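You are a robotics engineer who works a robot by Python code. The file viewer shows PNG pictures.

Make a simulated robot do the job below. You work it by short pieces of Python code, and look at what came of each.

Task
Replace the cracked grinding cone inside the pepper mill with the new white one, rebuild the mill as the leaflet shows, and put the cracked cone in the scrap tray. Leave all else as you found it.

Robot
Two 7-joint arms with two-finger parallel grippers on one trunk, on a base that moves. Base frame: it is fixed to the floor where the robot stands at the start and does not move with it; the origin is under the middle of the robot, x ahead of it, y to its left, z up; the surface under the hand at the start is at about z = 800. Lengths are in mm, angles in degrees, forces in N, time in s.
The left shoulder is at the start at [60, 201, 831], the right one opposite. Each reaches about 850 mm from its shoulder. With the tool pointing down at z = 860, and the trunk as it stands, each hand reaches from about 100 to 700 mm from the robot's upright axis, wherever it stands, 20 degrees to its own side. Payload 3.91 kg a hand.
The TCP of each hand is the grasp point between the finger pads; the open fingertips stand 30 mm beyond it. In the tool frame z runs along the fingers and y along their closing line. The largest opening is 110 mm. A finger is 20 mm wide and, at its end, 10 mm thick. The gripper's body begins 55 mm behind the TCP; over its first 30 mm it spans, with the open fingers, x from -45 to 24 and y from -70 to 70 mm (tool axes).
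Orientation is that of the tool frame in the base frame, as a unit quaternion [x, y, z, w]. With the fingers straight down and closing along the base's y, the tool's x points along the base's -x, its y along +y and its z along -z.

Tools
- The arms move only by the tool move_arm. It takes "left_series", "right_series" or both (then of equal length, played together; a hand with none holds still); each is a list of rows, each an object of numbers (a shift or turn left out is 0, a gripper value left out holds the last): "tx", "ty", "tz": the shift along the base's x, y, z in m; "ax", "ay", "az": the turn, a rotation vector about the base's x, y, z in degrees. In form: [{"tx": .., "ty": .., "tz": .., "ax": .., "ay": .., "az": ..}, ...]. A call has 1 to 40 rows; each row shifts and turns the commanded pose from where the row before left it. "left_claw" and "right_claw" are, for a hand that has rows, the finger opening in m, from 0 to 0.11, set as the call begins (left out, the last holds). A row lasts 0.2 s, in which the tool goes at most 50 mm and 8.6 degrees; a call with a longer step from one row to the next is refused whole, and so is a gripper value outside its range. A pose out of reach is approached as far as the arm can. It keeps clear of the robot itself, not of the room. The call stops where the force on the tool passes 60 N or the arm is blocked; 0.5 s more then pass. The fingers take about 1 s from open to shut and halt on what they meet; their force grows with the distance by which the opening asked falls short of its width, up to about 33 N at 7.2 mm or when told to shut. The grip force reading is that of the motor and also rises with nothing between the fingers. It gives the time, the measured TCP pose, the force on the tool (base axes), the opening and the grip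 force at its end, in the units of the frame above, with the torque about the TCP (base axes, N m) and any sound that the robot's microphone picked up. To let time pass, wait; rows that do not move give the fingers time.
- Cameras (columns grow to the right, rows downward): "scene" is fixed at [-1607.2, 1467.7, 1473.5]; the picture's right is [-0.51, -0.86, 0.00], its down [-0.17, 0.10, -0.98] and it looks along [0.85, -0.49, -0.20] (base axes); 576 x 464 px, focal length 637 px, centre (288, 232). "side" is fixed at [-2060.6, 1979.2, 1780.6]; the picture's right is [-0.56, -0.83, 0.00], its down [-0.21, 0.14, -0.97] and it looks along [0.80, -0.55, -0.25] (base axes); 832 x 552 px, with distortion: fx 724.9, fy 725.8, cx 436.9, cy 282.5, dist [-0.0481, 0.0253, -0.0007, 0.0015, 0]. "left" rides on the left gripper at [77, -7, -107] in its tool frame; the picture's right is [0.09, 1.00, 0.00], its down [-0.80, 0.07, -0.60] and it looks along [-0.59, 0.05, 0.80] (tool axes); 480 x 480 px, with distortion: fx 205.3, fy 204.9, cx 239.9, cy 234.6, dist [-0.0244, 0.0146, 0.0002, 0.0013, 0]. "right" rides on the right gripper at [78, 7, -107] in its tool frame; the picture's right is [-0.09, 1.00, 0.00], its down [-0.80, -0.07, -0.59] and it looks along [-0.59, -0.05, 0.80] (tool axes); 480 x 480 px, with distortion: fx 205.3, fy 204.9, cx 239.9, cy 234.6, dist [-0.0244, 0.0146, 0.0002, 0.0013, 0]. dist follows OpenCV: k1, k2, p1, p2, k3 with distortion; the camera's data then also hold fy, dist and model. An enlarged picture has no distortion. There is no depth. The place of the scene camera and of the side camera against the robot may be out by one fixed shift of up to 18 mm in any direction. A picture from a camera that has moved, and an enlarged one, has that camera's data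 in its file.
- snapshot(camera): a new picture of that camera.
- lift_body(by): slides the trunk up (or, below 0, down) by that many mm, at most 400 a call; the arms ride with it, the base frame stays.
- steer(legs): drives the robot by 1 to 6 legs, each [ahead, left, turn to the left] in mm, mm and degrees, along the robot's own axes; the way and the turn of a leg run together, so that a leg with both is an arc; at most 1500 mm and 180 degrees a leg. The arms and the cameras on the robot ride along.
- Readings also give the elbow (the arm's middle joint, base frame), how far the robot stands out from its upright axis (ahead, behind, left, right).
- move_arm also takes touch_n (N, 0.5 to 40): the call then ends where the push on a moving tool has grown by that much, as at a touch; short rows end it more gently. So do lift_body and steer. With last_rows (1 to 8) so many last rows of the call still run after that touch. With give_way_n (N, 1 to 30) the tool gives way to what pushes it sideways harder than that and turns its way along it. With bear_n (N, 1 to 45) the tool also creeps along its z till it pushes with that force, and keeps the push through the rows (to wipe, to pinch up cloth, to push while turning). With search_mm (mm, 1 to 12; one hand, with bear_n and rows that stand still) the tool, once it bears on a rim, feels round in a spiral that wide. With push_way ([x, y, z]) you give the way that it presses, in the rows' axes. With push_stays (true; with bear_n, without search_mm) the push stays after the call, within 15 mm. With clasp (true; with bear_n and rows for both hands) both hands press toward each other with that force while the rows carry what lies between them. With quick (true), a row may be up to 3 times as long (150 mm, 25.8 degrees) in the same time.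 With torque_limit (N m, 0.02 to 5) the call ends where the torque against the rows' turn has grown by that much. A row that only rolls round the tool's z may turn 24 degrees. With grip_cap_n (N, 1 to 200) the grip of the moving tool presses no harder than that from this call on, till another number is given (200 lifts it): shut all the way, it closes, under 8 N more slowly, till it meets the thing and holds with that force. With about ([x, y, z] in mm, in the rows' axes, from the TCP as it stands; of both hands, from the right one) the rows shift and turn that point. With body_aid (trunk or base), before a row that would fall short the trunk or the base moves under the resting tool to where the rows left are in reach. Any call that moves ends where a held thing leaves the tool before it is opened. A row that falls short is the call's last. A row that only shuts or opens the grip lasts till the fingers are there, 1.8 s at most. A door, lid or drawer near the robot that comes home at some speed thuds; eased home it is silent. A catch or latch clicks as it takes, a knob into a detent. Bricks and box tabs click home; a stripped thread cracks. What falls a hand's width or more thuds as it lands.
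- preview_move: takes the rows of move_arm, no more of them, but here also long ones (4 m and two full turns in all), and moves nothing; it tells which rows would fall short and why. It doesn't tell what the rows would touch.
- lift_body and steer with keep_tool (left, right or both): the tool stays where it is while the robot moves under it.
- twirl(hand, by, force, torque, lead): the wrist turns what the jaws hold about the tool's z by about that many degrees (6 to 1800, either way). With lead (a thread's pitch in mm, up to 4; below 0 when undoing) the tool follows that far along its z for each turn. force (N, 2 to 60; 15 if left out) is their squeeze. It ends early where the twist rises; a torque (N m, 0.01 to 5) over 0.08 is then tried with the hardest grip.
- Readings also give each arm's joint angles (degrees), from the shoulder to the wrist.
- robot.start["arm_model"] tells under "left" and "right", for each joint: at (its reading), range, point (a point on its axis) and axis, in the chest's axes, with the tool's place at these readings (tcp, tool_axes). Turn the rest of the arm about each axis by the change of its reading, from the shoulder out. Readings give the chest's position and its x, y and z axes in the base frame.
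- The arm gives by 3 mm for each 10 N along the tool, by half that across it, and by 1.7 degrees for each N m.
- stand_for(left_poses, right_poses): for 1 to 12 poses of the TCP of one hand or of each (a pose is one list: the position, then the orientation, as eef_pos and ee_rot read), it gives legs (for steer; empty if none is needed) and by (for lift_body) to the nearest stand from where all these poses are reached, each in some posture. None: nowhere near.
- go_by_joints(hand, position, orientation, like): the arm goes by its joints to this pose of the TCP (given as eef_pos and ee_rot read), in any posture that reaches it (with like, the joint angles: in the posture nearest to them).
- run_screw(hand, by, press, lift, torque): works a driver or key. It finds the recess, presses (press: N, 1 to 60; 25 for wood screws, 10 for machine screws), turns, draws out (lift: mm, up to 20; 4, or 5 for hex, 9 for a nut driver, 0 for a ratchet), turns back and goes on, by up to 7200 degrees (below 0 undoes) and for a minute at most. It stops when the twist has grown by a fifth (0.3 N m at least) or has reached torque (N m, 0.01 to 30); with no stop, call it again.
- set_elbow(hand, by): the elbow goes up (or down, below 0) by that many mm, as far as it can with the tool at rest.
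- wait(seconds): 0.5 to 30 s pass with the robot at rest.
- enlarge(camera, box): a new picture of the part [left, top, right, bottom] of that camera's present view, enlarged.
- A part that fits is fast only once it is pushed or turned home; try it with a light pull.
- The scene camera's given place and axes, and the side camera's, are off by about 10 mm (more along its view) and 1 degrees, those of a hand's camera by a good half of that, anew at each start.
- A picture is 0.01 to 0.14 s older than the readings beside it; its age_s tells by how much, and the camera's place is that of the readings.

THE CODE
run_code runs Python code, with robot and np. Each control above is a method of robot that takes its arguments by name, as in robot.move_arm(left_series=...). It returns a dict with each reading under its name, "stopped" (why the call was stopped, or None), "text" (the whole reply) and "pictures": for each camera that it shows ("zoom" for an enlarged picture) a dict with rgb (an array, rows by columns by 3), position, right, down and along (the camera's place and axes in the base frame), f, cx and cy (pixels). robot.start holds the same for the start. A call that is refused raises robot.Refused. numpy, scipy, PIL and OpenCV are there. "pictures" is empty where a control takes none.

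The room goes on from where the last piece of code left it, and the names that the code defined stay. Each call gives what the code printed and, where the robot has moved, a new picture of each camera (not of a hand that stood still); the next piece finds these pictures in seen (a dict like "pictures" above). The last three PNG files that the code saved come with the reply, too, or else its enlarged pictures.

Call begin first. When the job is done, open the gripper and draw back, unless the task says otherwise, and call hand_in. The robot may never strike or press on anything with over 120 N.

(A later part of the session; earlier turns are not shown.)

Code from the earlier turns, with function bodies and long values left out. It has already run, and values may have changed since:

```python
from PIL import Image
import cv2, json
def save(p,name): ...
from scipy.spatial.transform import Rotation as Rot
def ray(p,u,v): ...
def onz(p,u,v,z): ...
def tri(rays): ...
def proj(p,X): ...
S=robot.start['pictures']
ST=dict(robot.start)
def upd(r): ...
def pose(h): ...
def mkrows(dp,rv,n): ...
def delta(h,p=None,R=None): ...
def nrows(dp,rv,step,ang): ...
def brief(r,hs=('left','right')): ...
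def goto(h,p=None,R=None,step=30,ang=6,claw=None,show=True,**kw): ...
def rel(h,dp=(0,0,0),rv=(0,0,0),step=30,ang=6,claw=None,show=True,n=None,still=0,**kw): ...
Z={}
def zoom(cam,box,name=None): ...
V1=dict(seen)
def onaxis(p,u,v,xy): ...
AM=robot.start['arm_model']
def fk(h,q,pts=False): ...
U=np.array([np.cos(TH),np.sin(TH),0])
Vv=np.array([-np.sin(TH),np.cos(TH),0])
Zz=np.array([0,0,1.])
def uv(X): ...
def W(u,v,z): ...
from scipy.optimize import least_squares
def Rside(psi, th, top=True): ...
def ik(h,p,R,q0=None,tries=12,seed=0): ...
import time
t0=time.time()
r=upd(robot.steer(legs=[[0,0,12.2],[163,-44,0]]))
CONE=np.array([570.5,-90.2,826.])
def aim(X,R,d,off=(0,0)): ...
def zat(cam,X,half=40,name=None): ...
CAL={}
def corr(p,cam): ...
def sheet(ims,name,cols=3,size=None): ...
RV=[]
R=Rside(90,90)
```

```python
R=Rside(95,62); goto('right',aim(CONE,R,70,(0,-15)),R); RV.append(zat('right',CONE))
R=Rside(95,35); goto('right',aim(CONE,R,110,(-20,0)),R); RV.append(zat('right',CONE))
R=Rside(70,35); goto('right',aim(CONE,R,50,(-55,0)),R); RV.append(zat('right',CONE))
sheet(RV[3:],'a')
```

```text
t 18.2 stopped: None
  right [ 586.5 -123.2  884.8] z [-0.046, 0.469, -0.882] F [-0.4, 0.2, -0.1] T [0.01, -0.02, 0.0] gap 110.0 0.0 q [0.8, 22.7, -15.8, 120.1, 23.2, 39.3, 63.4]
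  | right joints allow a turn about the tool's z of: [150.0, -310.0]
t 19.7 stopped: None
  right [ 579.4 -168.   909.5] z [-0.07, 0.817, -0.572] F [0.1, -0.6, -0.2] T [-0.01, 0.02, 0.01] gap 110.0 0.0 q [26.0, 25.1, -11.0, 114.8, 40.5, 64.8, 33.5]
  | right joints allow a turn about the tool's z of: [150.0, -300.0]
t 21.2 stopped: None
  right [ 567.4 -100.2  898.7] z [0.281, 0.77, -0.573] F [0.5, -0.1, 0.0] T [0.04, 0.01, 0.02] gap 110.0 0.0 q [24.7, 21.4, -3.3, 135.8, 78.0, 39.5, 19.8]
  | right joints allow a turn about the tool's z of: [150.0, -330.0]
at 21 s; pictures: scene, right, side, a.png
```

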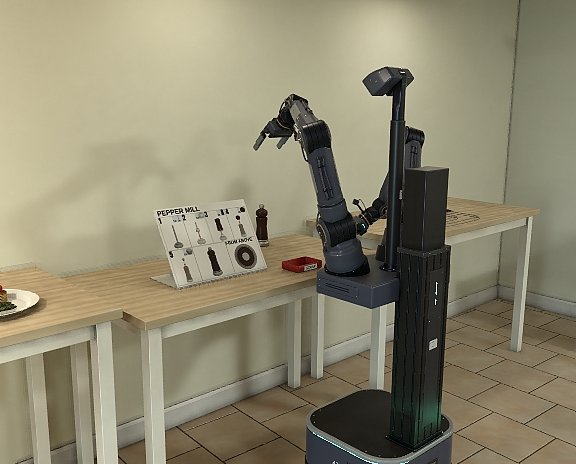

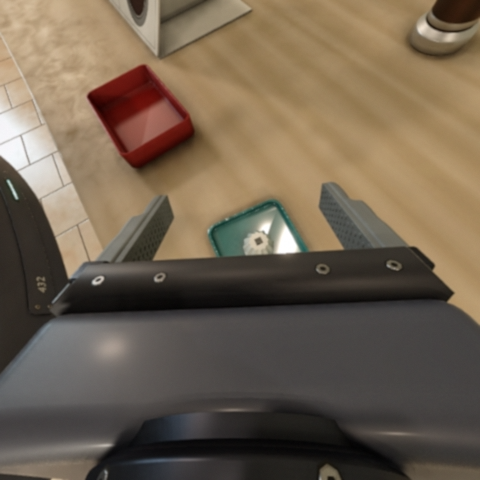

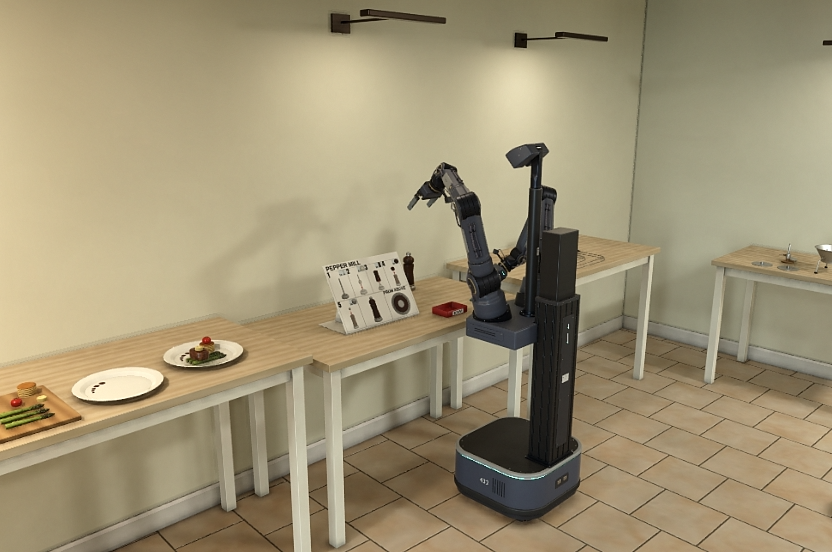

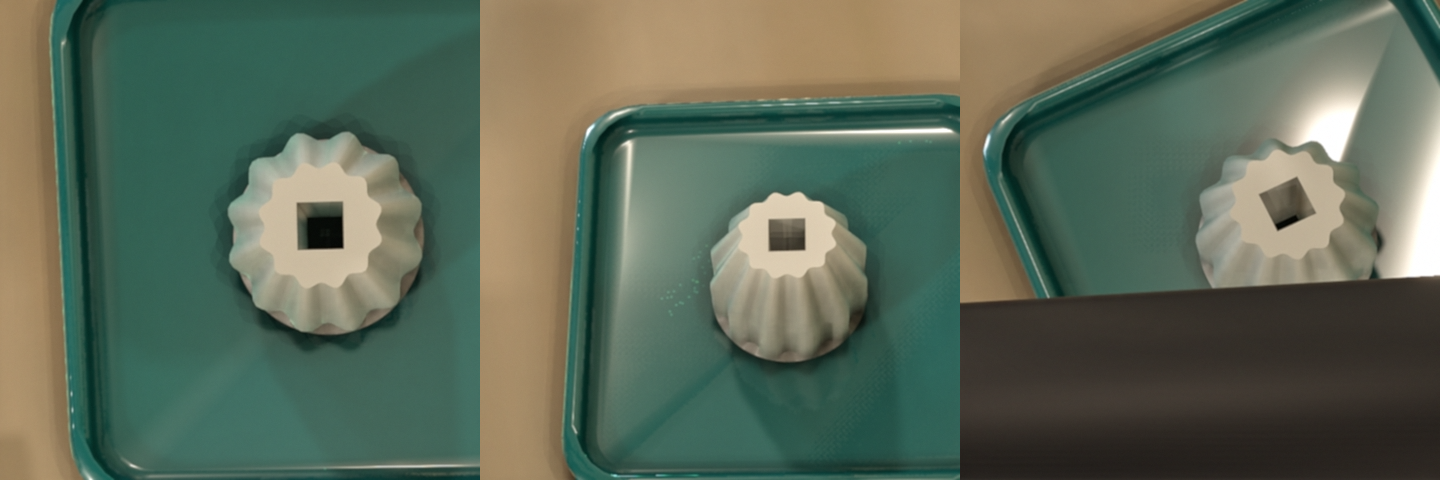

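```python
from scipy import ndimage as ndi
def holequad(p,seed,rad=45):
    g=np.asarray(p['rgb']).astype(float).mean(2); x,y=seed
    sub=g[y-rad:y+rad,x-rad:x+rad]; sub=cv2.resize(sub,None,fx=4,fy=4,interpolation=cv2.INTER_CUBIC)
    top=np.percentile(sub,75)
    m=sub<top-22; lab,n=ndi.label(m); k=lab[rad*4,rad*4]; m=ndi.binary_fill_holes(lab==k)
    c=max(cv2.findContours(m.astype(np.uint8),cv2.RETR_EXTERNAL,cv2.CHAIN_APPROX_NONE)[0],key=len)
    q=cv2.approxPolyDP(c,0.05*cv2.arcLength(c,True),True)[:,0].astype(float); c=c[:,0].astype(float)
    if len(q)!=4: return None
    L=[]
    for i in range(4):
        a,b=q[i],q[(i+1)%4]; d=(b-a)/np.linalg.norm(b-a); t=(c-a)@d/np.linalg.norm(b-a); e=np.abs((c-a)@[-d[1],d[0]])
        P=c[(t>.15)&(t<.85)&(e<15)]; mu=P.mean(0); nn=np.linalg.svd(P-mu)[2][1]; L.append((nn,nn@mu))
    Q=[np.linalg.solve(np.array([L[i-1][0],L[i][0]]),[L[i-1][1],L[i][1]]) for i in range(4)]
    return (np.array(Q)+.5)/4-.5+[x-rad,y-rad]
seeds=[(229,249),(281,264),(315,225),(320,226),(307,235),(327,203)]
RQ=[holequad(p,s) for p,s in zip(RV,seeds)]
for p,q in zip(RV,RQ): print(None if q is None else q.round(1).tolist(), p['f'],p['cx'],p['cy'],p['along'],p['full']['along'])
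def qcen(q):
    h=np.c_[q,np.ones(4)]; x=np.cross(np.cross(h[0],h[2]),np.cross(h[1],h[3])); return x[:2]/x[2]
print(tri([ray(p,*qcen(q)) for p,q in zip(RV,RQ) if q is not None]))
```

```text
[[208.7, 226.1], [205.7, 265.8], [246.4, 269.4], [251.3, 229.9]] 1220.7 215.8 560.9 [ 0.59  0.07 -0.8 ] [ 0.59  0.07 -0.8 ]
[[279.2, 226.9], [245.5, 264.7], [281.4, 299.1], [315.0, 262.6]] 1214.6 281.7 708.9 [ 0.42 -0.42 -0.81] [ 0.42 -0.42 -0.81]
[[332.9, 203.6], [296.1, 208.3], [297.9, 245.8], [334.1, 241.4]] 1215.8 144.6 720.9 [-0.05 -0.59 -0.8 ] [-0.05 -0.59 -0.8 ]
[[343.1, 200.6], [295.7, 201.7], [296.7, 250.0], [343.9, 248.9]] 1220.7 323.6 519.2 [-0.05 -0.15 -0.99] [-0.05 -0.15 -0.99]
[[325.0, 217.3], [287.4, 218.5], [287.7, 251.4], [325.8, 250.6]] 1223.2 239.7 501.5 [-0.08  0.32 -0.95] [-0.08  0.32 -0.95]
[[336.9, 175.9], [298.1, 193.9], [316.9, 231.5], [356.0, 212.9]] 1225.8 215.5 165.5 [ 0.06  0.32 -0.95] [ 0.06  0.32 -0.95]
(array([582.11, -89.  , 819.01]), [7.33, 3.99, 3.98, 1.39, 3.88, 4.85])
at 21 s; pictures: none, as the robot has not moved
```

```python
def mkcorr(x):
    dR=Rot.from_rotvec(np.radians(x[3:6])).as_matrix(); dt=np.array(x[:3])
    def f(p):
        if p.get('_c'): return p
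        M=np.stack([p['right'],p['down'],p['along']],1); u,s,vt=np.linalg.svd(M); M=u@vt
        M2=M@dR; o=dict(p); o['position']=np.array(p['position'])+M@dt
        o['right'],o['down'],o['along']=M2[:,0],M2[:,1],M2[:,2]; o['_c']=True
        return o
    return f
def sq(c,s,yaw):
    a=np.radians(yaw+45+90*np.arange(4)); return np.array(c)+np.stack([np.cos(a),np.sin(a),0*a],1)*s/np.sqrt(2)
def sqres(p,q,c,s,yaw):
    P=proj(p,sq(c,s,yaw)); P=P-P.mean(0); qq=q-q.mean(0)
    idx=[np.argmin(np.linalg.norm(P-k,axis=1)) for k in qq]
    return (P[idx]-qq).ravel()
def res(x):
    f=mkcorr(x); o=[]
    for p,q in zip(RV,RQ):
        pc=f(p); o+=list((proj(pc,x[6:9])-qcen(q))/2.0); o+=list(sqres(pc,q,x[6:9],x[9],x[10])/2)
    return np.r_[o,x[:3]/4,x[3:6]/.6]
o=least_squares(res,np.r_[np.zeros(6),CONE,6.5,5]); xr=o.x; print(xr); 
print('sd',np.sqrt(np.diag(np.linalg.inv(o.jac.T@o.jac))))
f=mkcorr(xr)
print(tri([ray(f(p),*qcen(q)) for p,q in zip(RV,RQ)]))
print([ (proj(f(p),xr[6:9])-qcen(q)).round(1).tolist() for p,q in zip(RV,RQ)])
print(proj(f(S['right']),xr[6:9]),proj(f(V1['right']),xr[6:9]))
```

```text
[  1.21   7.38   1.89   0.24  -1.18  -0.22 580.18 -95.11 824.56   7.19
   1.61]
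sd [1.11 0.99 1.22 0.27 0.31 0.25 0.29 0.26 0.65 0.11 0.82]
(array([580.22, -95.13, 824.5 ]), [0.23, 0.19, 0.67, 0.44, 0.71, 0.44])
[[-1.1, -0.4], [1.2, 0.1], [-3.6, 0.0], [2.4, 1.0], [2.6, -2.8], [-2.0, 1.9]]
[279.31 233.43] [278.98  46.76]
at 21 s; pictures: none, as the robot has not moved
```

```python
CAL['right']=mkcorr(xr); CONE=xr[6:9].copy()
O=np.array([172.5,-8.3,0])
def RB(x,y,z): return O+x*U+y*Vv+z*Zz      # robot frame -> world
def toR(X): X=np.array(X,float)-O; return np.array([X@U,X@Vv,X[2]])
rel('right',(0,0,120))
goto('right',RB(560,-330,1100),Rside(55,35))
LV=[]
R=Rside(170,90); goto('left',RB(380,60,1130),R)
goto('left',aim(CONE,R,200,(30,-40)),R); LV.append(zat('left',CONE))
sheet(LV,'a')
```

```text
t 22.4 stopped: None
  right [ 569.   -98.8 1020.5] z [0.28, 0.769, -0.575] F [-0.6, 0.7, 1.0] T [-0.01, 0.03, 0.0] gap 110.0 0.1 q [15.9, -2.1, -1.8, 131.3, 53.1, 45.0, 62.5]
  | right joints allow a turn about the tool's z of: [110.0, -230.0]
t 25.2 stopped: None
  right [ 788.2 -212.3 1095.4] z [0.465, 0.672, -0.577] F [-0.4, 0.0, -0.2] T [-0.01, 0.01, 0.01] gap 110.0 0.0 q [18.6, 18.1, -7.2, 83.8, 43.3, 57.5, 87.4]
  | right joints allow a turn about the tool's z of: [90.0, -270.0]
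t 27.6 stopped: None
  left [ 530.9  130.4 1130.9] z [-0.002, -0.002, -1.0] F [-0.1, -0.6, 1.0] T [0.0, 0.04, 0.0] gap 109.8 0.0 q [-26.0, 17.4, 13.9, 88.4, -19.4, 88.1, 20.2]
  | left joints allow a turn about the tool's z of: [200.0, -160.0]
t 30.3 stopped: None
  left [ 614.7  -61.2 1023.6] z [-0.002, -0.002, -1.0] F [0.3, 0.5, 0.1] T [0.0, 0.0, -0.01] gap 109.8 0.0 q [-40.3, 50.8, 13.3, 68.0, -23.3, 79.1, 35.7]
  | left joints allow a turn about the tool's z of: [230.0, -180.0]
at 30 s; pictures: scene, right, left, side, a.png
```

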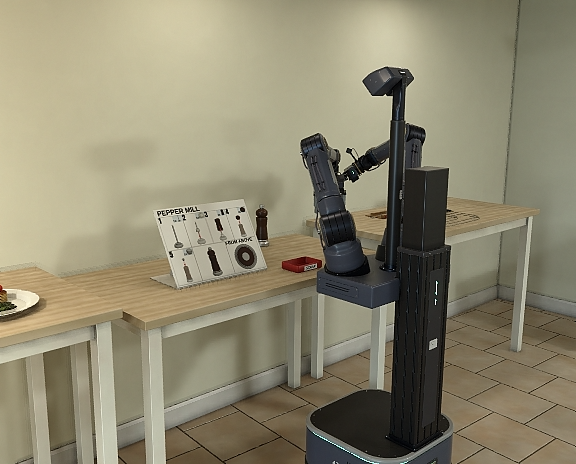

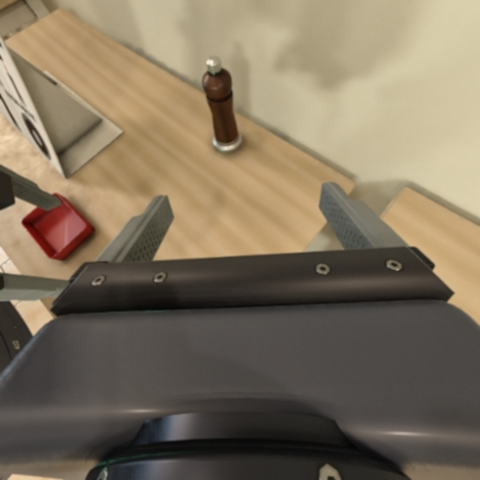

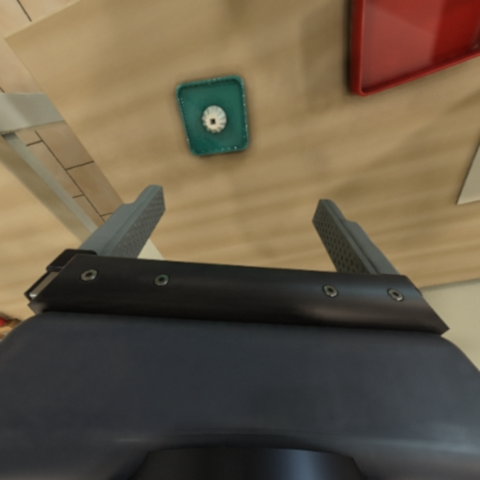

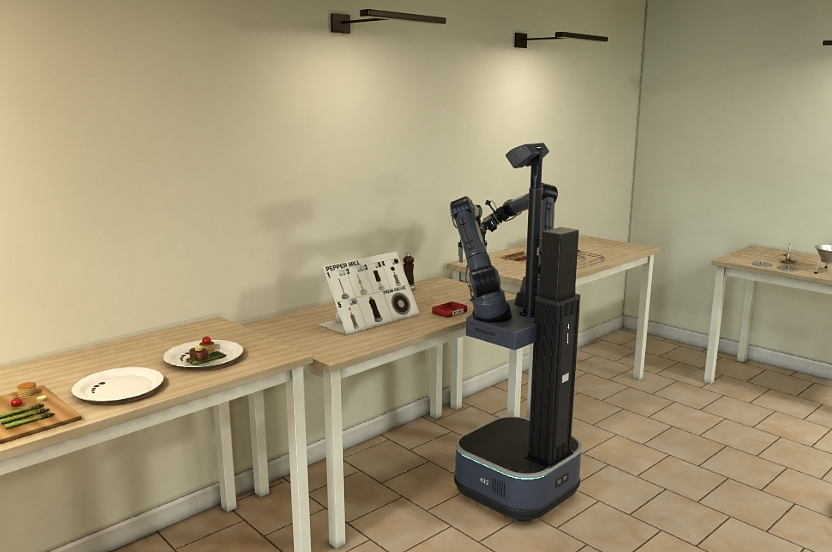

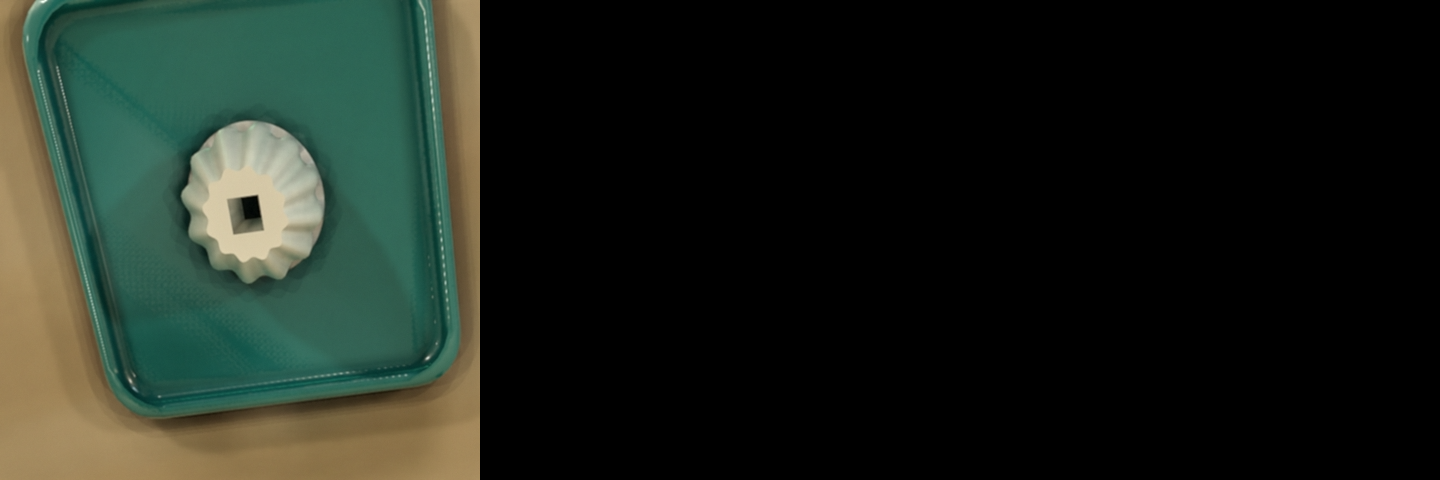

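```python
M1=zoom('right',[165,50,275,160],'b')
R=Rside(170,90)
goto('left',aim(CONE,R,55,(0,0)),R); LV.append(zat('left',CONE))
R=Rside(120,90); goto('left',aim(CONE,R,60,(70,0)),R); LV.append(zat('left',CONE))
R=Rside(120,90); goto('left',aim(CONE,R,70,(40,70)),R); LV.append(zat('left',CONE))
R=Rside(-50,55,False); goto('left',aim(CONE,R,140,(30,-70)),R); LV.append(zat('left',CONE))
R=Rside(-50,55,False); goto('left',aim(CONE,R,190,(-30,0)),R); LV.append(zat('left',CONE))
sheet(LV,'a')
```

```text
t 32.1 stopped: None
  left [580.9 -96.4 877.9] z [0.008, 0.003, -1.0] F [-0.8, 0.3, 0.2] T [-0.01, -0.03, 0.02] gap 109.8 0.1 q [-43.2, 60.8, 9.7, 81.2, -26.5, 56.9, 44.9]
  | left joints allow a turn about the tool's z of: [240.0, -180.0]
t 34.3 stopped: None
  left [ 614.9 -156.1  886.4] z [0.0, 0.004, -1.0] F [0.4, 0.8, 0.7] T [0.05, -0.02, 0.02] gap 109.8 0.1 q [-41.4, 72.0, 21.8, 61.5, -35.7, 69.8, -1.5]
  | left joints allow a turn about the tool's z of: [180.0, -210.0]
t 35.4 stopped: None
  left [ 539.6 -162.7  895.1] z [-0.004, -0.002, -1.0] F [0.5, 0.7, -1.0] T [-0.02, -0.01, -0.02] gap 109.8 0.0 q [-44.8, 64.8, 22.4, 76.7, -34.4, 63.7, 7.4]
  | left joints allow a turn about the tool's z of: [190.0, -220.0]
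t 37.3 stopped: None
  left [600.   -7.  954.9] z [0.368, -0.44, -0.819] F [-0.2, 0.2, -0.2] T [-0.02, -0.01, 0.02] gap 109.8 0.1 q [-15.7, 36.4, 24.0, 111.0, -40.7, 19.7, 4.7]
  | left joints allow a turn about the tool's z of: [200.0, -260.0]
t 38.6 stopped: None
  left [492.7   8.1 966.6] z [0.368, -0.44, -0.819] F [0.5, -0.4, 0.2] T [0.0, -0.02, -0.01] gap 109.8 0.0 q [-23.4, 20.8, 20.6, 130.5, -40.5, 13.7, 14.7]
  | left joints allow a turn about the tool's z of: [220.0, -260.0]
at 39 s; pictures: scene, left, side, b.png, a.png
```

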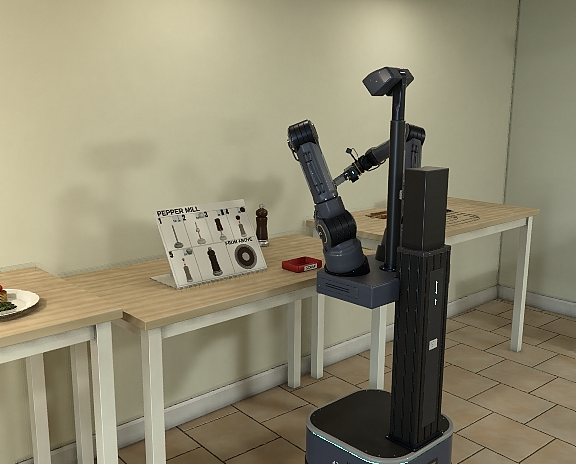

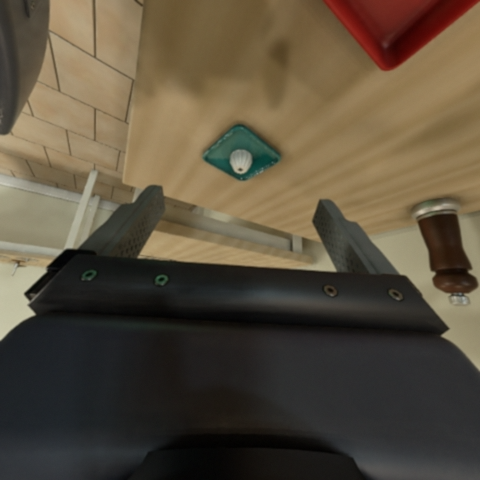

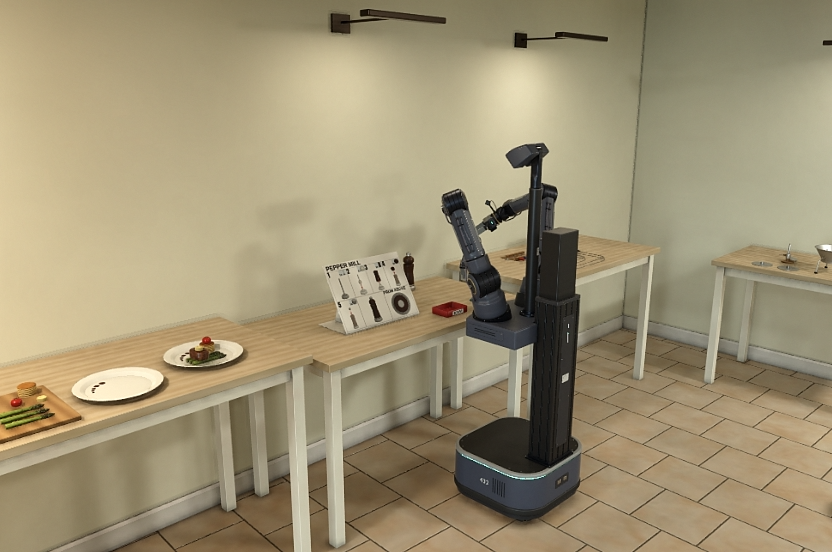

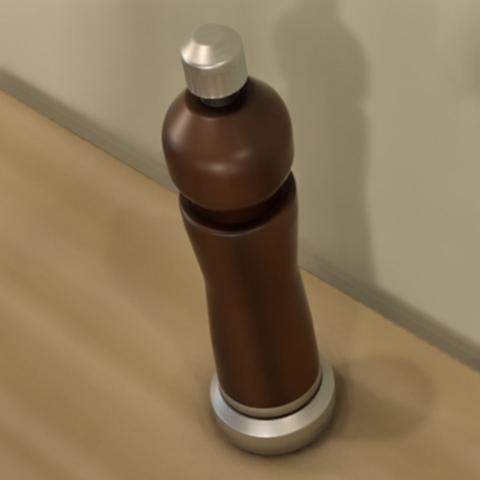

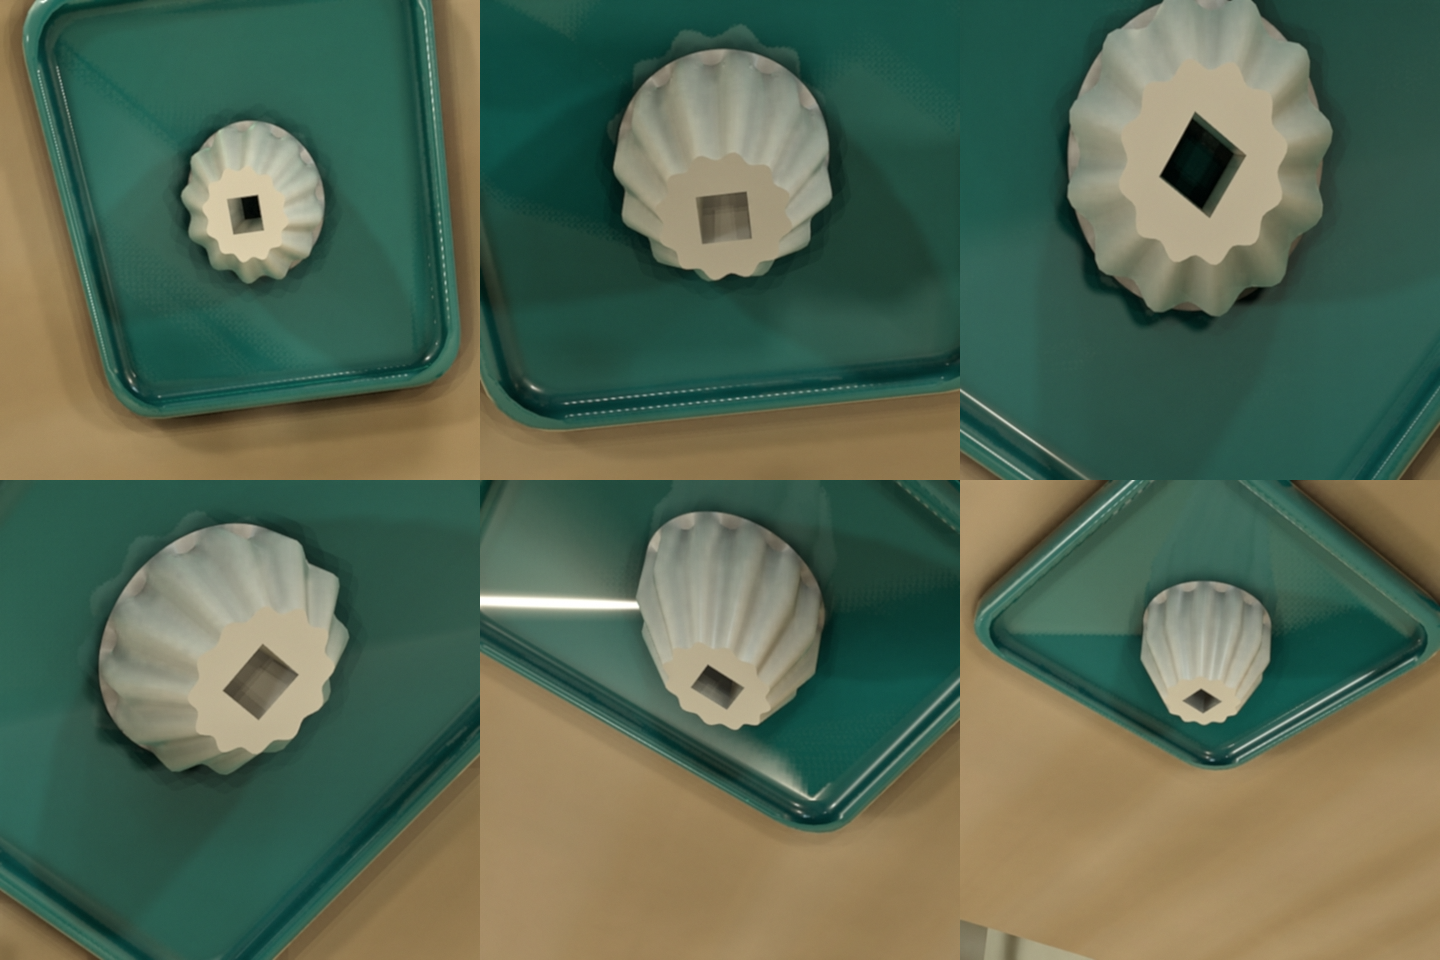

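```python
seedsL=[(246,214,32),(244,217,45),(242,165,65),(260,202,50),(237,207,33),(242,220,22)]
LQ=[holequad(p,s[:2],s[2]) for p,s in zip(LV,seedsL)]
print([None if q is None else qcen(q).round(1).tolist() for q in LQ])
def res(x):
    o=[]
    for f,Vs,Qs in ((mkcorr(x[:6]),RV,RQ),(mkcorr(x[6:12]),LV,LQ)):
        for p,q in zip(Vs,Qs):
            if q is None: continue
            pc=f(p); o+=list((proj(pc,x[12:15])-qcen(q))/2.5); o+=list(sqres(pc,q,x[12:15],x[15],x[16])/2)
    return np.r_[o,x[:3]/4,x[3:6]/.6,x[6:9]/4,x[9:12]/.6]
o=least_squares(res,np.r_[xr[:6],np.zeros(6),CONE,7,2]); xx=o.x; print(xx); 
print('sd',np.sqrt(np.diag(np.linalg.inv(o.jac.T@o.jac))))
CAL['right']=mkcorr(xx[:6]); CAL['left']=mkcorr(xx[6:12]); CONE=xx[12:15].copy()
print(tri([ray(CAL['right'](p),*qcen(q)) for p,q in zip(RV,RQ)]+[ray(CAL['left'](p),*qcen(q)) for p,q in zip(LV,LQ) if q is not None]))
cL,cR=CAL['left'],CAL['right']
M2=zoom('left',[400,190,480,320],'b')
print('foot',tri([ray(cL(Z['a']),252,113)] if False else [ray(cR(M1),209,35),ray(cL(seen['left']),460,304)]))
```

```text
[[245.2, 214.3], [243.5, 216.7], [242.1, 165.5], [260.0, 202.1], [237.1, 206.9], [241.7, 220.6]]
[  0.69   6.73   2.93   0.21  -1.03  -0.15   1.5    3.28   6.79   0.13
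  -0.21  -0.58 580.15 -94.72 824.93   7.07   1.95]
sd [1.2  1.13 1.28 0.31 0.34 0.28 0.65 0.7  0.72 0.18 0.16 0.18 0.26 0.26
 0.53 0.07 0.54]
(array([580.2 , -94.8 , 824.76]), [0.34, 0.35, 0.81, 0.34, 0.71, 0.67, 0.51, 0.7, 0.55, 0.15, 0.62, 1.01])
foot (array([948.86,  91.49, 988.38]), [3.14, 3.14])
at 39 s; pictures: b.png
```

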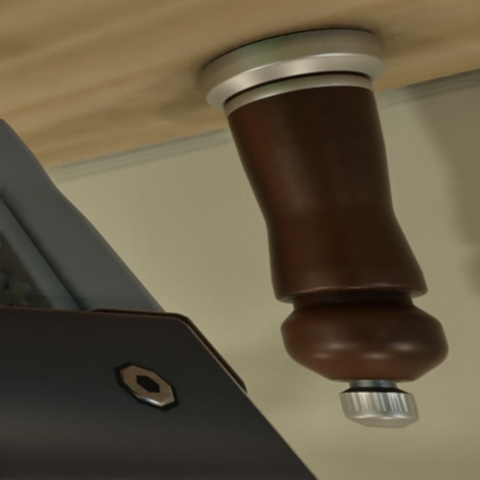

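```python
def azray(p,a,b):
    o,d1=ray(p,*a); o,d2=ray(p,*b)
    h1=d1[:2]/np.linalg.norm(d1[:2]);h2=d2[:2]/np.linalg.norm(d2[:2]); h=(h1+h2)/np.linalg.norm(h1+h2)
    return o[:2],h,np.linalg.norm(h1-h2)/2
def axis2(L):
    A=np.zeros((2,2));b=np.zeros(2)
    for o,h,s in L: M=np.eye(2)-np.outer(h,h);A+=M;b+=M@o
    x=np.linalg.solve(A,b)
    return x,[(round(float((x-o)@[-h[1],h[0]]),2),round(float(2*s*np.linalg.norm(x-o)),1)) for o,h,s in L]
LL=[azray(cR(M1),(163,140),(293,125)),azray(cL(M2),(281,333),(448,348)),azray(cL(Z['a']),(175,358),(284,362))]
print(axis2(LL[:2]))
MILL0=axis2(LL[:2])[0]
goto('left',RB(370,130,1130),Rside(170,90))
Rg=Rside(35,15)
goto('right',aim(np.r_[MILL0,960],Rg,170),Rg)
goto('right',aim(np.r_[MILL0,890],Rg,120),Rg)
```

```text
(array([947.73,  89.74]), [(0.0, 55.3), (-0.0, 55.7)])
t 40.9 stopped: None
  left [ 507.6  195.7 1125.6] z [0.002, 0.004, -1.0] F [-0.1, 0.6, -0.2] T [0.03, -0.01, 0.0] gap 109.8 0.0 q [-9.4, 9.7, 22.9, 94.7, -20.9, 87.5, 12.8]
  | left joints allow a turn about the tool's z of: [190.0, -160.0]
t 43.2 stopped: None
  right [ 814.    -4.6 1008.1] z [0.795, 0.55, -0.256] F [-0.3, 1.4, -0.6] T [-0.03, 0.02, -0.01] gap 110.0 0.1 q [-0.5, 34.5, 0.0, 107.3, 152.1, 32.7, -1.9]
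  | right joints allow a turn about the tool's z of: [190.0, -270.0]
t 44.4 stopped: None
  right [850.7  24.2 920.8] z [0.793, 0.552, -0.256] F [0.8, 0.0, 0.4] T [-0.03, -0.02, -0.02] gap 110.0 0.2 q [-0.2, 51.1, -1.8, 97.4, 153.6, 39.6, -4.2]
  | right joints allow a turn about the tool's z of: [210.0, -240.0]
at 44 s; pictures: scene, right, left, side
```

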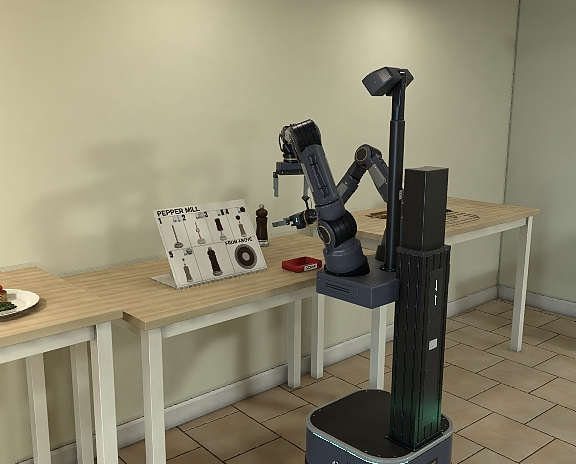

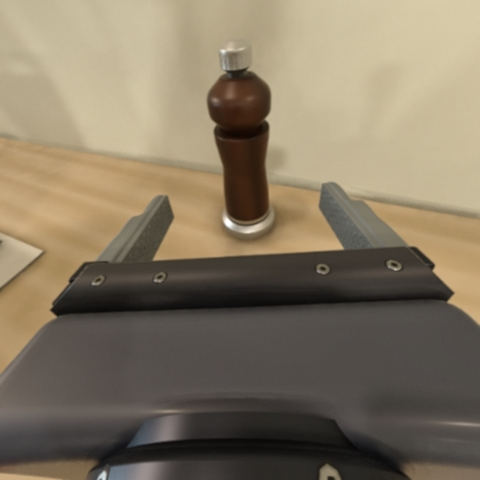

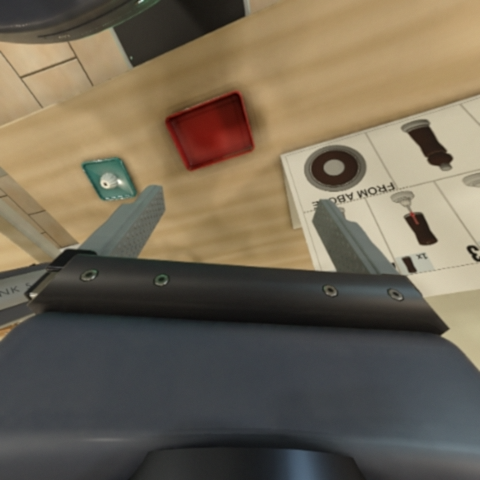

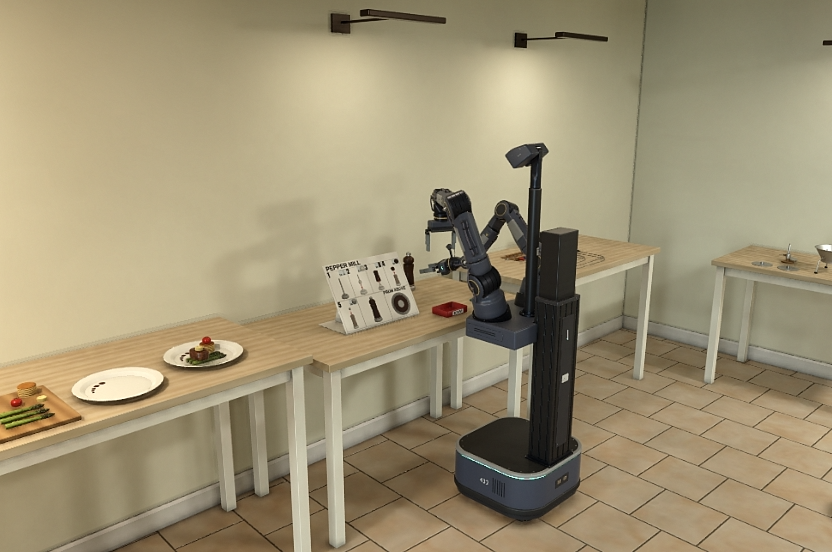

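```python
M3=zoom('right',[135,30,345,245],'a'); M4=zoom('right',[190,30,290,150],'b'); M5=zoom('right',[205,170,290,250],'c')
def rect(p,xy,z0,z1,half=45,s=4):
    # resample a picture onto the vertical plane through xy that faces the camera
    h=np.array(xy)-p['position'][:2]; h/=np.linalg.norm(h); rr=np.array([h[1],-h[0],0])
    A,Zs=np.meshgrid(np.arange(-half,half,1/s),np.arange(z1,z0,-1/s))
    X=np.r_[xy,0]+A.reshape(-1,1)*rr+Zs.reshape(-1,1)*Zz
    c=(X-p['position']); c=np.stack([c@p['right'],c@p['down'],c@p['along']],1)
    u=(c[:,0]/c[:,2]*p['f']+p['cx']).reshape(A.shape).astype(np.float32); v=(c[:,1]/c[:,2]*p['f']+p['cy']).reshape(A.shape).astype(np.float32)
    im=cv2.remap(np.asarray(p['rgb']).astype(np.uint8),u,v,cv2.INTER_CUBIC)
    for z in range(int(np.ceil(z0/10)*10),int(z1)+1,10):
        y=int((z1-z)*s); cv2.line(im,(0,y),(12,y),(255,0,0),1); cv2.putText(im,str(z),(14,y+4),0,.4,(255,0,0),1)
    for a in range(-int(half//10*10),int(half)+1,10): x=int((a+half)*s); cv2.line(im,(x,0),(x,16 if a==0 else 8),(255,0,0),1)
    return im
```

```text
at 44 s; pictures: a.png, b.png, c.png
```

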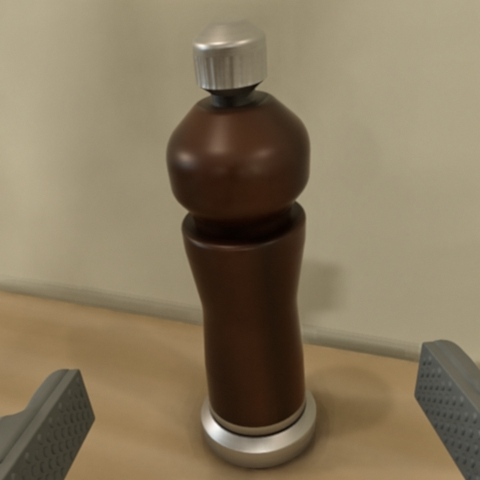

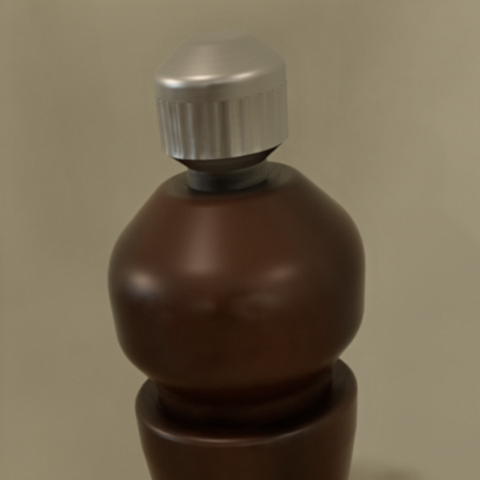

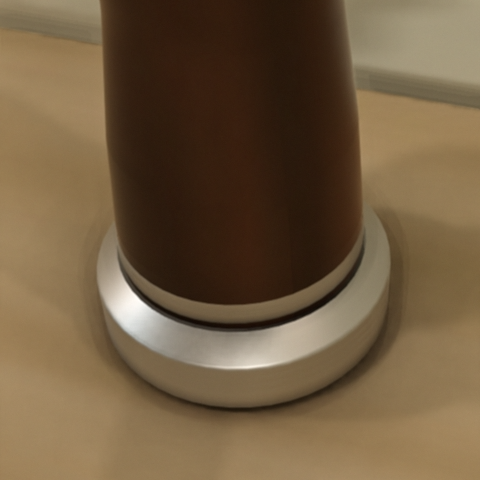

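```python
LL=[azray(cR(M1),(163,140),(293,125)),azray(cL(M2),(281,333),(448,348)),azray(cR(M4),(108,290),(366,265))]
print(axis2(LL))
print(axis2([azray(cR(M1),(210,400),(337,390)),azray(cL(M2),(201,78),(385,47)),azray(cR(M5),(97,275),(391,262))]))
MILL0=axis2(LL)[0]
sheet([rect(cR(M3),MILL0,780,1010),rect(cL(M2),MILL0,780,1010),rect(cR(M4),MILL0,780,1010)],'a')
```

```text
(array([947.79,  89.68]), [(-0.08, 55.2), (-0.06, 55.7), (0.12, 56.1)])
(array([946.38,  90.19]), [(-0.24, 73.4), (-0.18, 73.8), (0.36, 71.8)])
at 44 s; pictures: a.png
```

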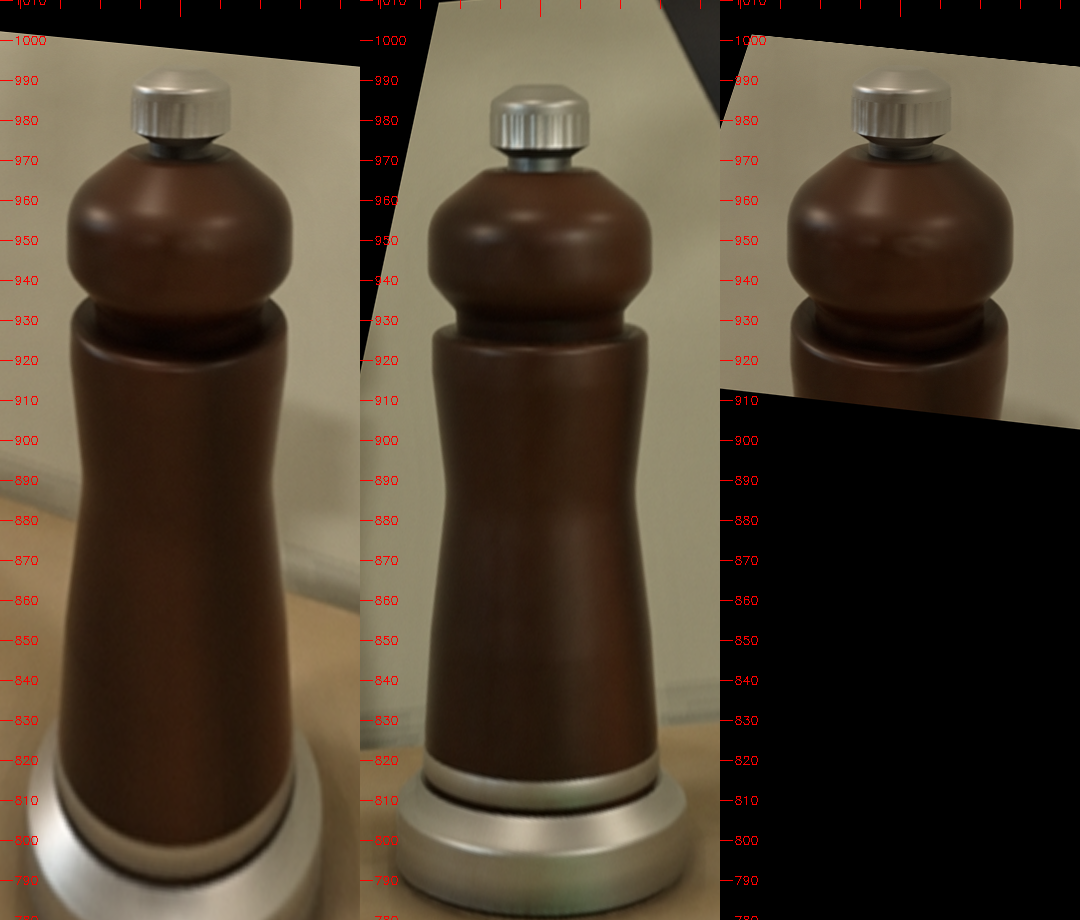

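```python
def wait(s=0.5,hs=('left','right'),show=True):
    r=upd(robot.wait(seconds=s))
    if show: brief(r,hs)
    return r
def err(h,p,R):
    dp,rv=delta(h,p,R); return dp.round(2).tolist(),rv.round(2).tolist()
def fine(h,p,R,tol=0.5,atol=0.3,it=4,show=True,**kw):
    for i in range(it):
        dp,rv=delta(h,p,R)
        if np.linalg.norm(dp)<tol and np.linalg.norm(rv)<atol: break
        r=rel(h,dp,rv,step=8,ang=3,still=1,show=False,**kw)
        if r['stopped']: brief(r,(h,)); break
    if show: print('fine',h,i,err(h,p,R),'F',ST[h+'_force'])
wait(0.5,('right',))
MILL0=np.array([947.4,89.9])
Pg=np.r_[MILL0,887]
goto('right',aim(Pg,Rg,40),Rg,step=20); print(err('right',aim(Pg,Rg,40),Rg))
wait(0.5,('right',))
goto('right',Pg,Rg,step=10); print(err('right',Pg,Rg))
fine('right',Pg,Rg)
```

```text
t 44.9 stopped: None
  right [850.6  24.6 920.5] z [0.793, 0.552, -0.256] F [0.0, 1.2, 0.8] T [0.01, 0.03, -0.02] gap 110.0 0.0 q [-0.3, 51.2, -1.8, 97.3, 153.7, 39.5, -4.3]
t 46.3 stopped: None
  right [916.6  68.8 897.6] z [0.786, 0.561, -0.261] F [-0.3, -0.6, -0.2] T [0.02, 0.02, 0.01] gap 110.0 0.0 q [-0.9, 63.0, 0.2, 77.0, 150.6, 30.6, 0.2]
  | right joints allow a turn about the tool's z of: [210.0, -250.0]
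([-0.85, -1.06, -0.25], [-0.32, -0.37, -0.41])
t 46.8 stopped: None
  right [917.   68.1 896.3] z [0.786, 0.56, -0.261] F [0.5, -1.7, 0.2] T [0.01, -0.01, 0.01] gap 110.0 0.1 q [-0.8, 63.1, 0.2, 76.9, 150.5, 30.6, 0.2]
t 48.2 stopped: None
  right [949.   89.3 887.1] z [0.793, 0.552, -0.259] F [0.2, 0.3, 0.7] T [-0.01, -0.02, 0.02] gap 110.0 0.0 q [-1.7, 69.2, 0.9, 65.9, 149.5, 26.0, 1.8]
  | right joints allow a turn about the tool's z of: [210.0, -250.0]
([-1.6, 0.6, -0.1], [0.05, 0.03, 0.14])
fine right 3 ([-1.5, 1.8, -1.1], [0.12, -0.12, 0.3]) F [0.4, 0.0, 0.7]
at 51 s; pictures: scene, right, side
```

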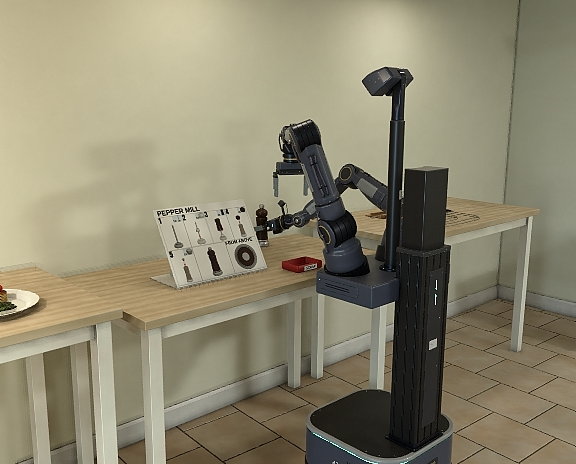

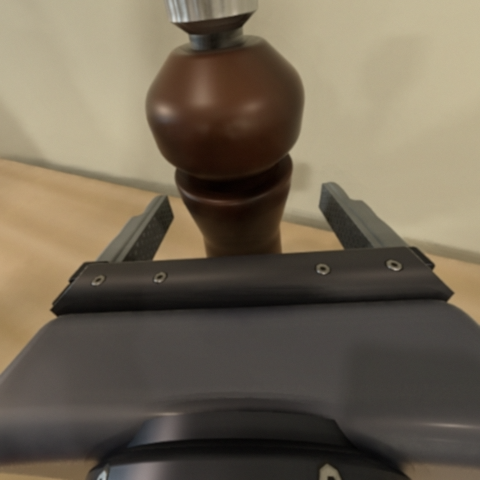

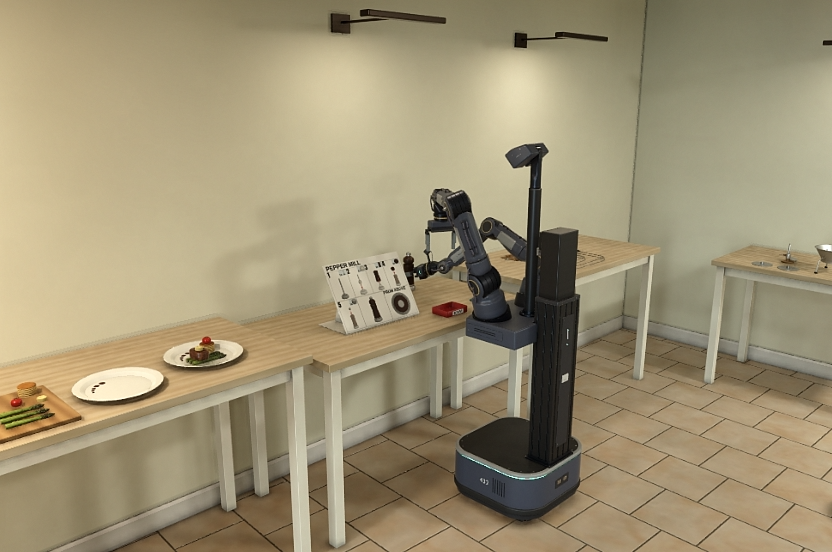

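```python
def shift(a,b):
    A=cv2.cvtColor(np.asarray(a['rgb']).astype(np.uint8),cv2.COLOR_RGB2GRAY).astype(np.float32);B=cv2.cvtColor(np.asarray(b['rgb']).astype(np.uint8),cv2.COLOR_RGB2GRAY).astype(np.float32)
    A=cv2.GaussianBlur(A,(0,0),2);B=cv2.GaussianBlur(B,(0,0),2)
    w=np.eye(2,3,dtype=np.float32)
    try: cv2.findTransformECC(A,B,w,cv2.MOTION_TRANSLATION,(3,100,1e-5))
    except Exception as e: return None
    return w[:,2]
ref=zoom('right',[170,0,270,100]); print(ST['right_eef_pos'],ref['position'],ref['f'])
yv=Rg.as_matrix()[:,1]
for d in [yv*3,-yv*3,Zz*3,-Zz*3,yv*3,-yv*3]:
    r=upd(robot.move_arm(right_series=mkrows(d,[0,0,0],1)+mkrows(-d,[0,0,0],1)+[dict(tx=0.)]*2))
    z=zoom('right',[170,0,270,100]); print(ST['right_eef_pos'],ST['right_ee_rot'],z['position'],shift(ref,z)*85/z['f'])
for d in [yv*.5,yv*.5,yv*.5,-yv*.5,-yv*.5,-yv*.5]:
    r=upd(robot.move_arm(right_series=mkrows(d,[0,0,0],1)+[dict(tx=0.)]*2))
    z=zoom('right',[170,0,270,100]); print(ST['right_eef_pos'],ST['right_ee_rot'],z['position'],shift(ref,z)*85/z['f'])
save(z,'a.png')
```

```text
[948.9, 88.1, 888.1] [885.4  37.  989.9] 973.8
[949.3, 88.9, 889.0] [0.758, 0.237, 0.58, -0.182] [885.9  36.2 991.9] [0.84 2.32]
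[949.0, 89.1, 887.2] [0.758, 0.237, 0.58, -0.182] [885.   37.  989.5] [ 0.19 -0.38]
[947.7, 88.4, 887.3] [0.758, 0.237, 0.58, -0.181] [884.1  35.9 989.5] [ 0.84 -0.54]
[948.2, 87.9, 887.4] [0.758, 0.237, 0.58, -0.182] [884.6  35.4 989.6] [-0.28 -0.21]
[948.0, 88.0, 886.5] [0.758, 0.237, 0.58, -0.182] [885.1  34.5 989.5] [-0.61 -1.82]
[946.4, 89.5, 886.8] [0.758, 0.237, 0.58, -0.182] [883.4  35.6 990.1] [ 2.16 -0.89]
[946.9, 89.0, 886.9] [0.758, 0.237, 0.58, -0.182] [883.8  35.1 990.1] [ 1.07 -0.73]
[948.6, 89.2, 887.3] [0.758, 0.237, 0.58, -0.182] [884.7  35.5 989.3] [-0.13 -0.75]
[948.6, 87.8, 886.9] [0.758, 0.237, 0.58, -0.182] [883.9  34.9 990.4] [-1.36 -0.65]
[948.2, 87.8, 886.9] [0.758, 0.237, 0.58, -0.181] [883.5  34.9 990.4] [-0.97 -0.93]
[948.2, 87.8, 886.9] [0.758, 0.237, 0.58, -0.181] [883.5  34.9 990.4] [-0.99 -0.83]
[947.9, 89.4, 887.5] [0.758, 0.237, 0.58, -0.181] [883.9  36.1 990.9] [1.76 1.05]
at 61 s; pictures: scene, side, a.png
```

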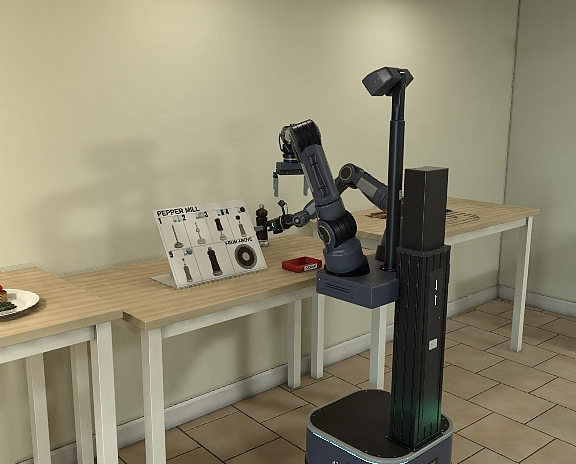

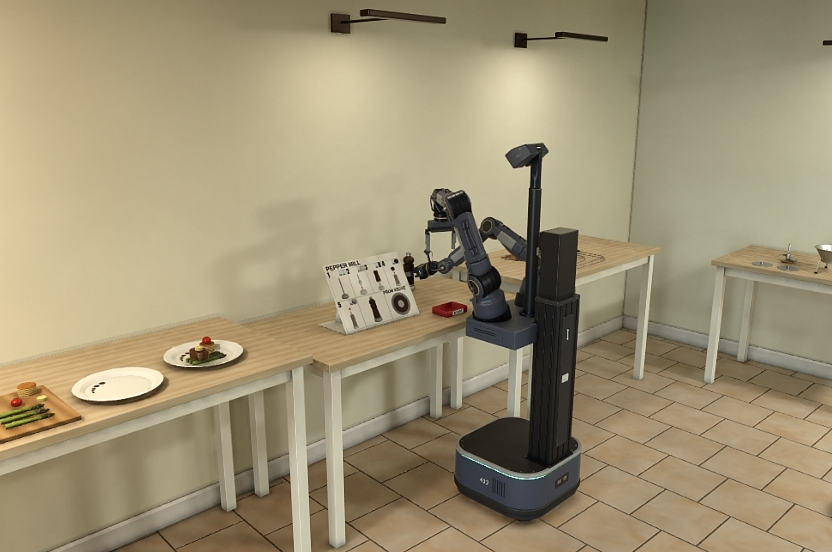

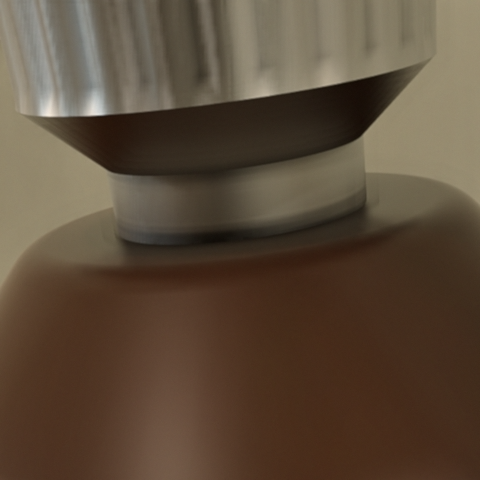

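```python
def claw(h,mm,n=6,show=True,**kw):
    r=upd(robot.move_arm(**{h+'_series':[dict(tx=0.)]*n,h+'_claw':mm/1000},**kw))
    if show: brief(r,(h,))
    return r
claw('right',56,4)
claw('right',0,6)
GRAB0=pose('right')
rel('right',(0,0,15),step=5,still=3)
wait(1,('right',))
```

```text
t 62.3 stopped: None
  right [947.7  89.4 887.3] z [0.793, 0.554, -0.254] F [0.1, 1.3, 0.3] T [-0.01, -0.01, 0.02] gap 56.5 0.0 q [-1.7, 68.9, 0.9, 66.4, 149.6, 26.4, 1.9]
  | right joints allow a turn about the tool's z of: [210.0, -250.0]
t 64.1 stopped: None
  right [947.7  90.2 888.2] z [0.791, 0.555, -0.257] F [1.2, 3.3, 0.5] T [0.0, 0.01, -0.03] gap 50.4 32.6 q [-1.8, 69.0, 0.9, 66.3, 149.6, 26.3, 1.9]
  | right joints allow a turn about the tool's z of: [210.0, -250.0]
t 65.4 stopped: None
  right [949.9  87.4 901.3] z [0.79, 0.558, -0.253] F [0.2, -0.4, -8.3] T [0.0, -0.03, 0.02] gap 49.0 32.8 q [-1.9, 67.2, 1.2, 67.0, 149.1, 25.3, 2.5]
  | right joints allow a turn about the tool's z of: [210.0, -250.0]
t 66.4 stopped: None
  right [949.9  87.5 901.4] z [0.792, 0.556, -0.253] F [0.2, 0.3, -9.6] T [0.03, -0.07, -0.02] gap 49.0 32.2 q [-1.9, 67.2, 1.1, 67.0, 149.1, 25.3, 2.5]
at 66 s; pictures: scene, right, side
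```

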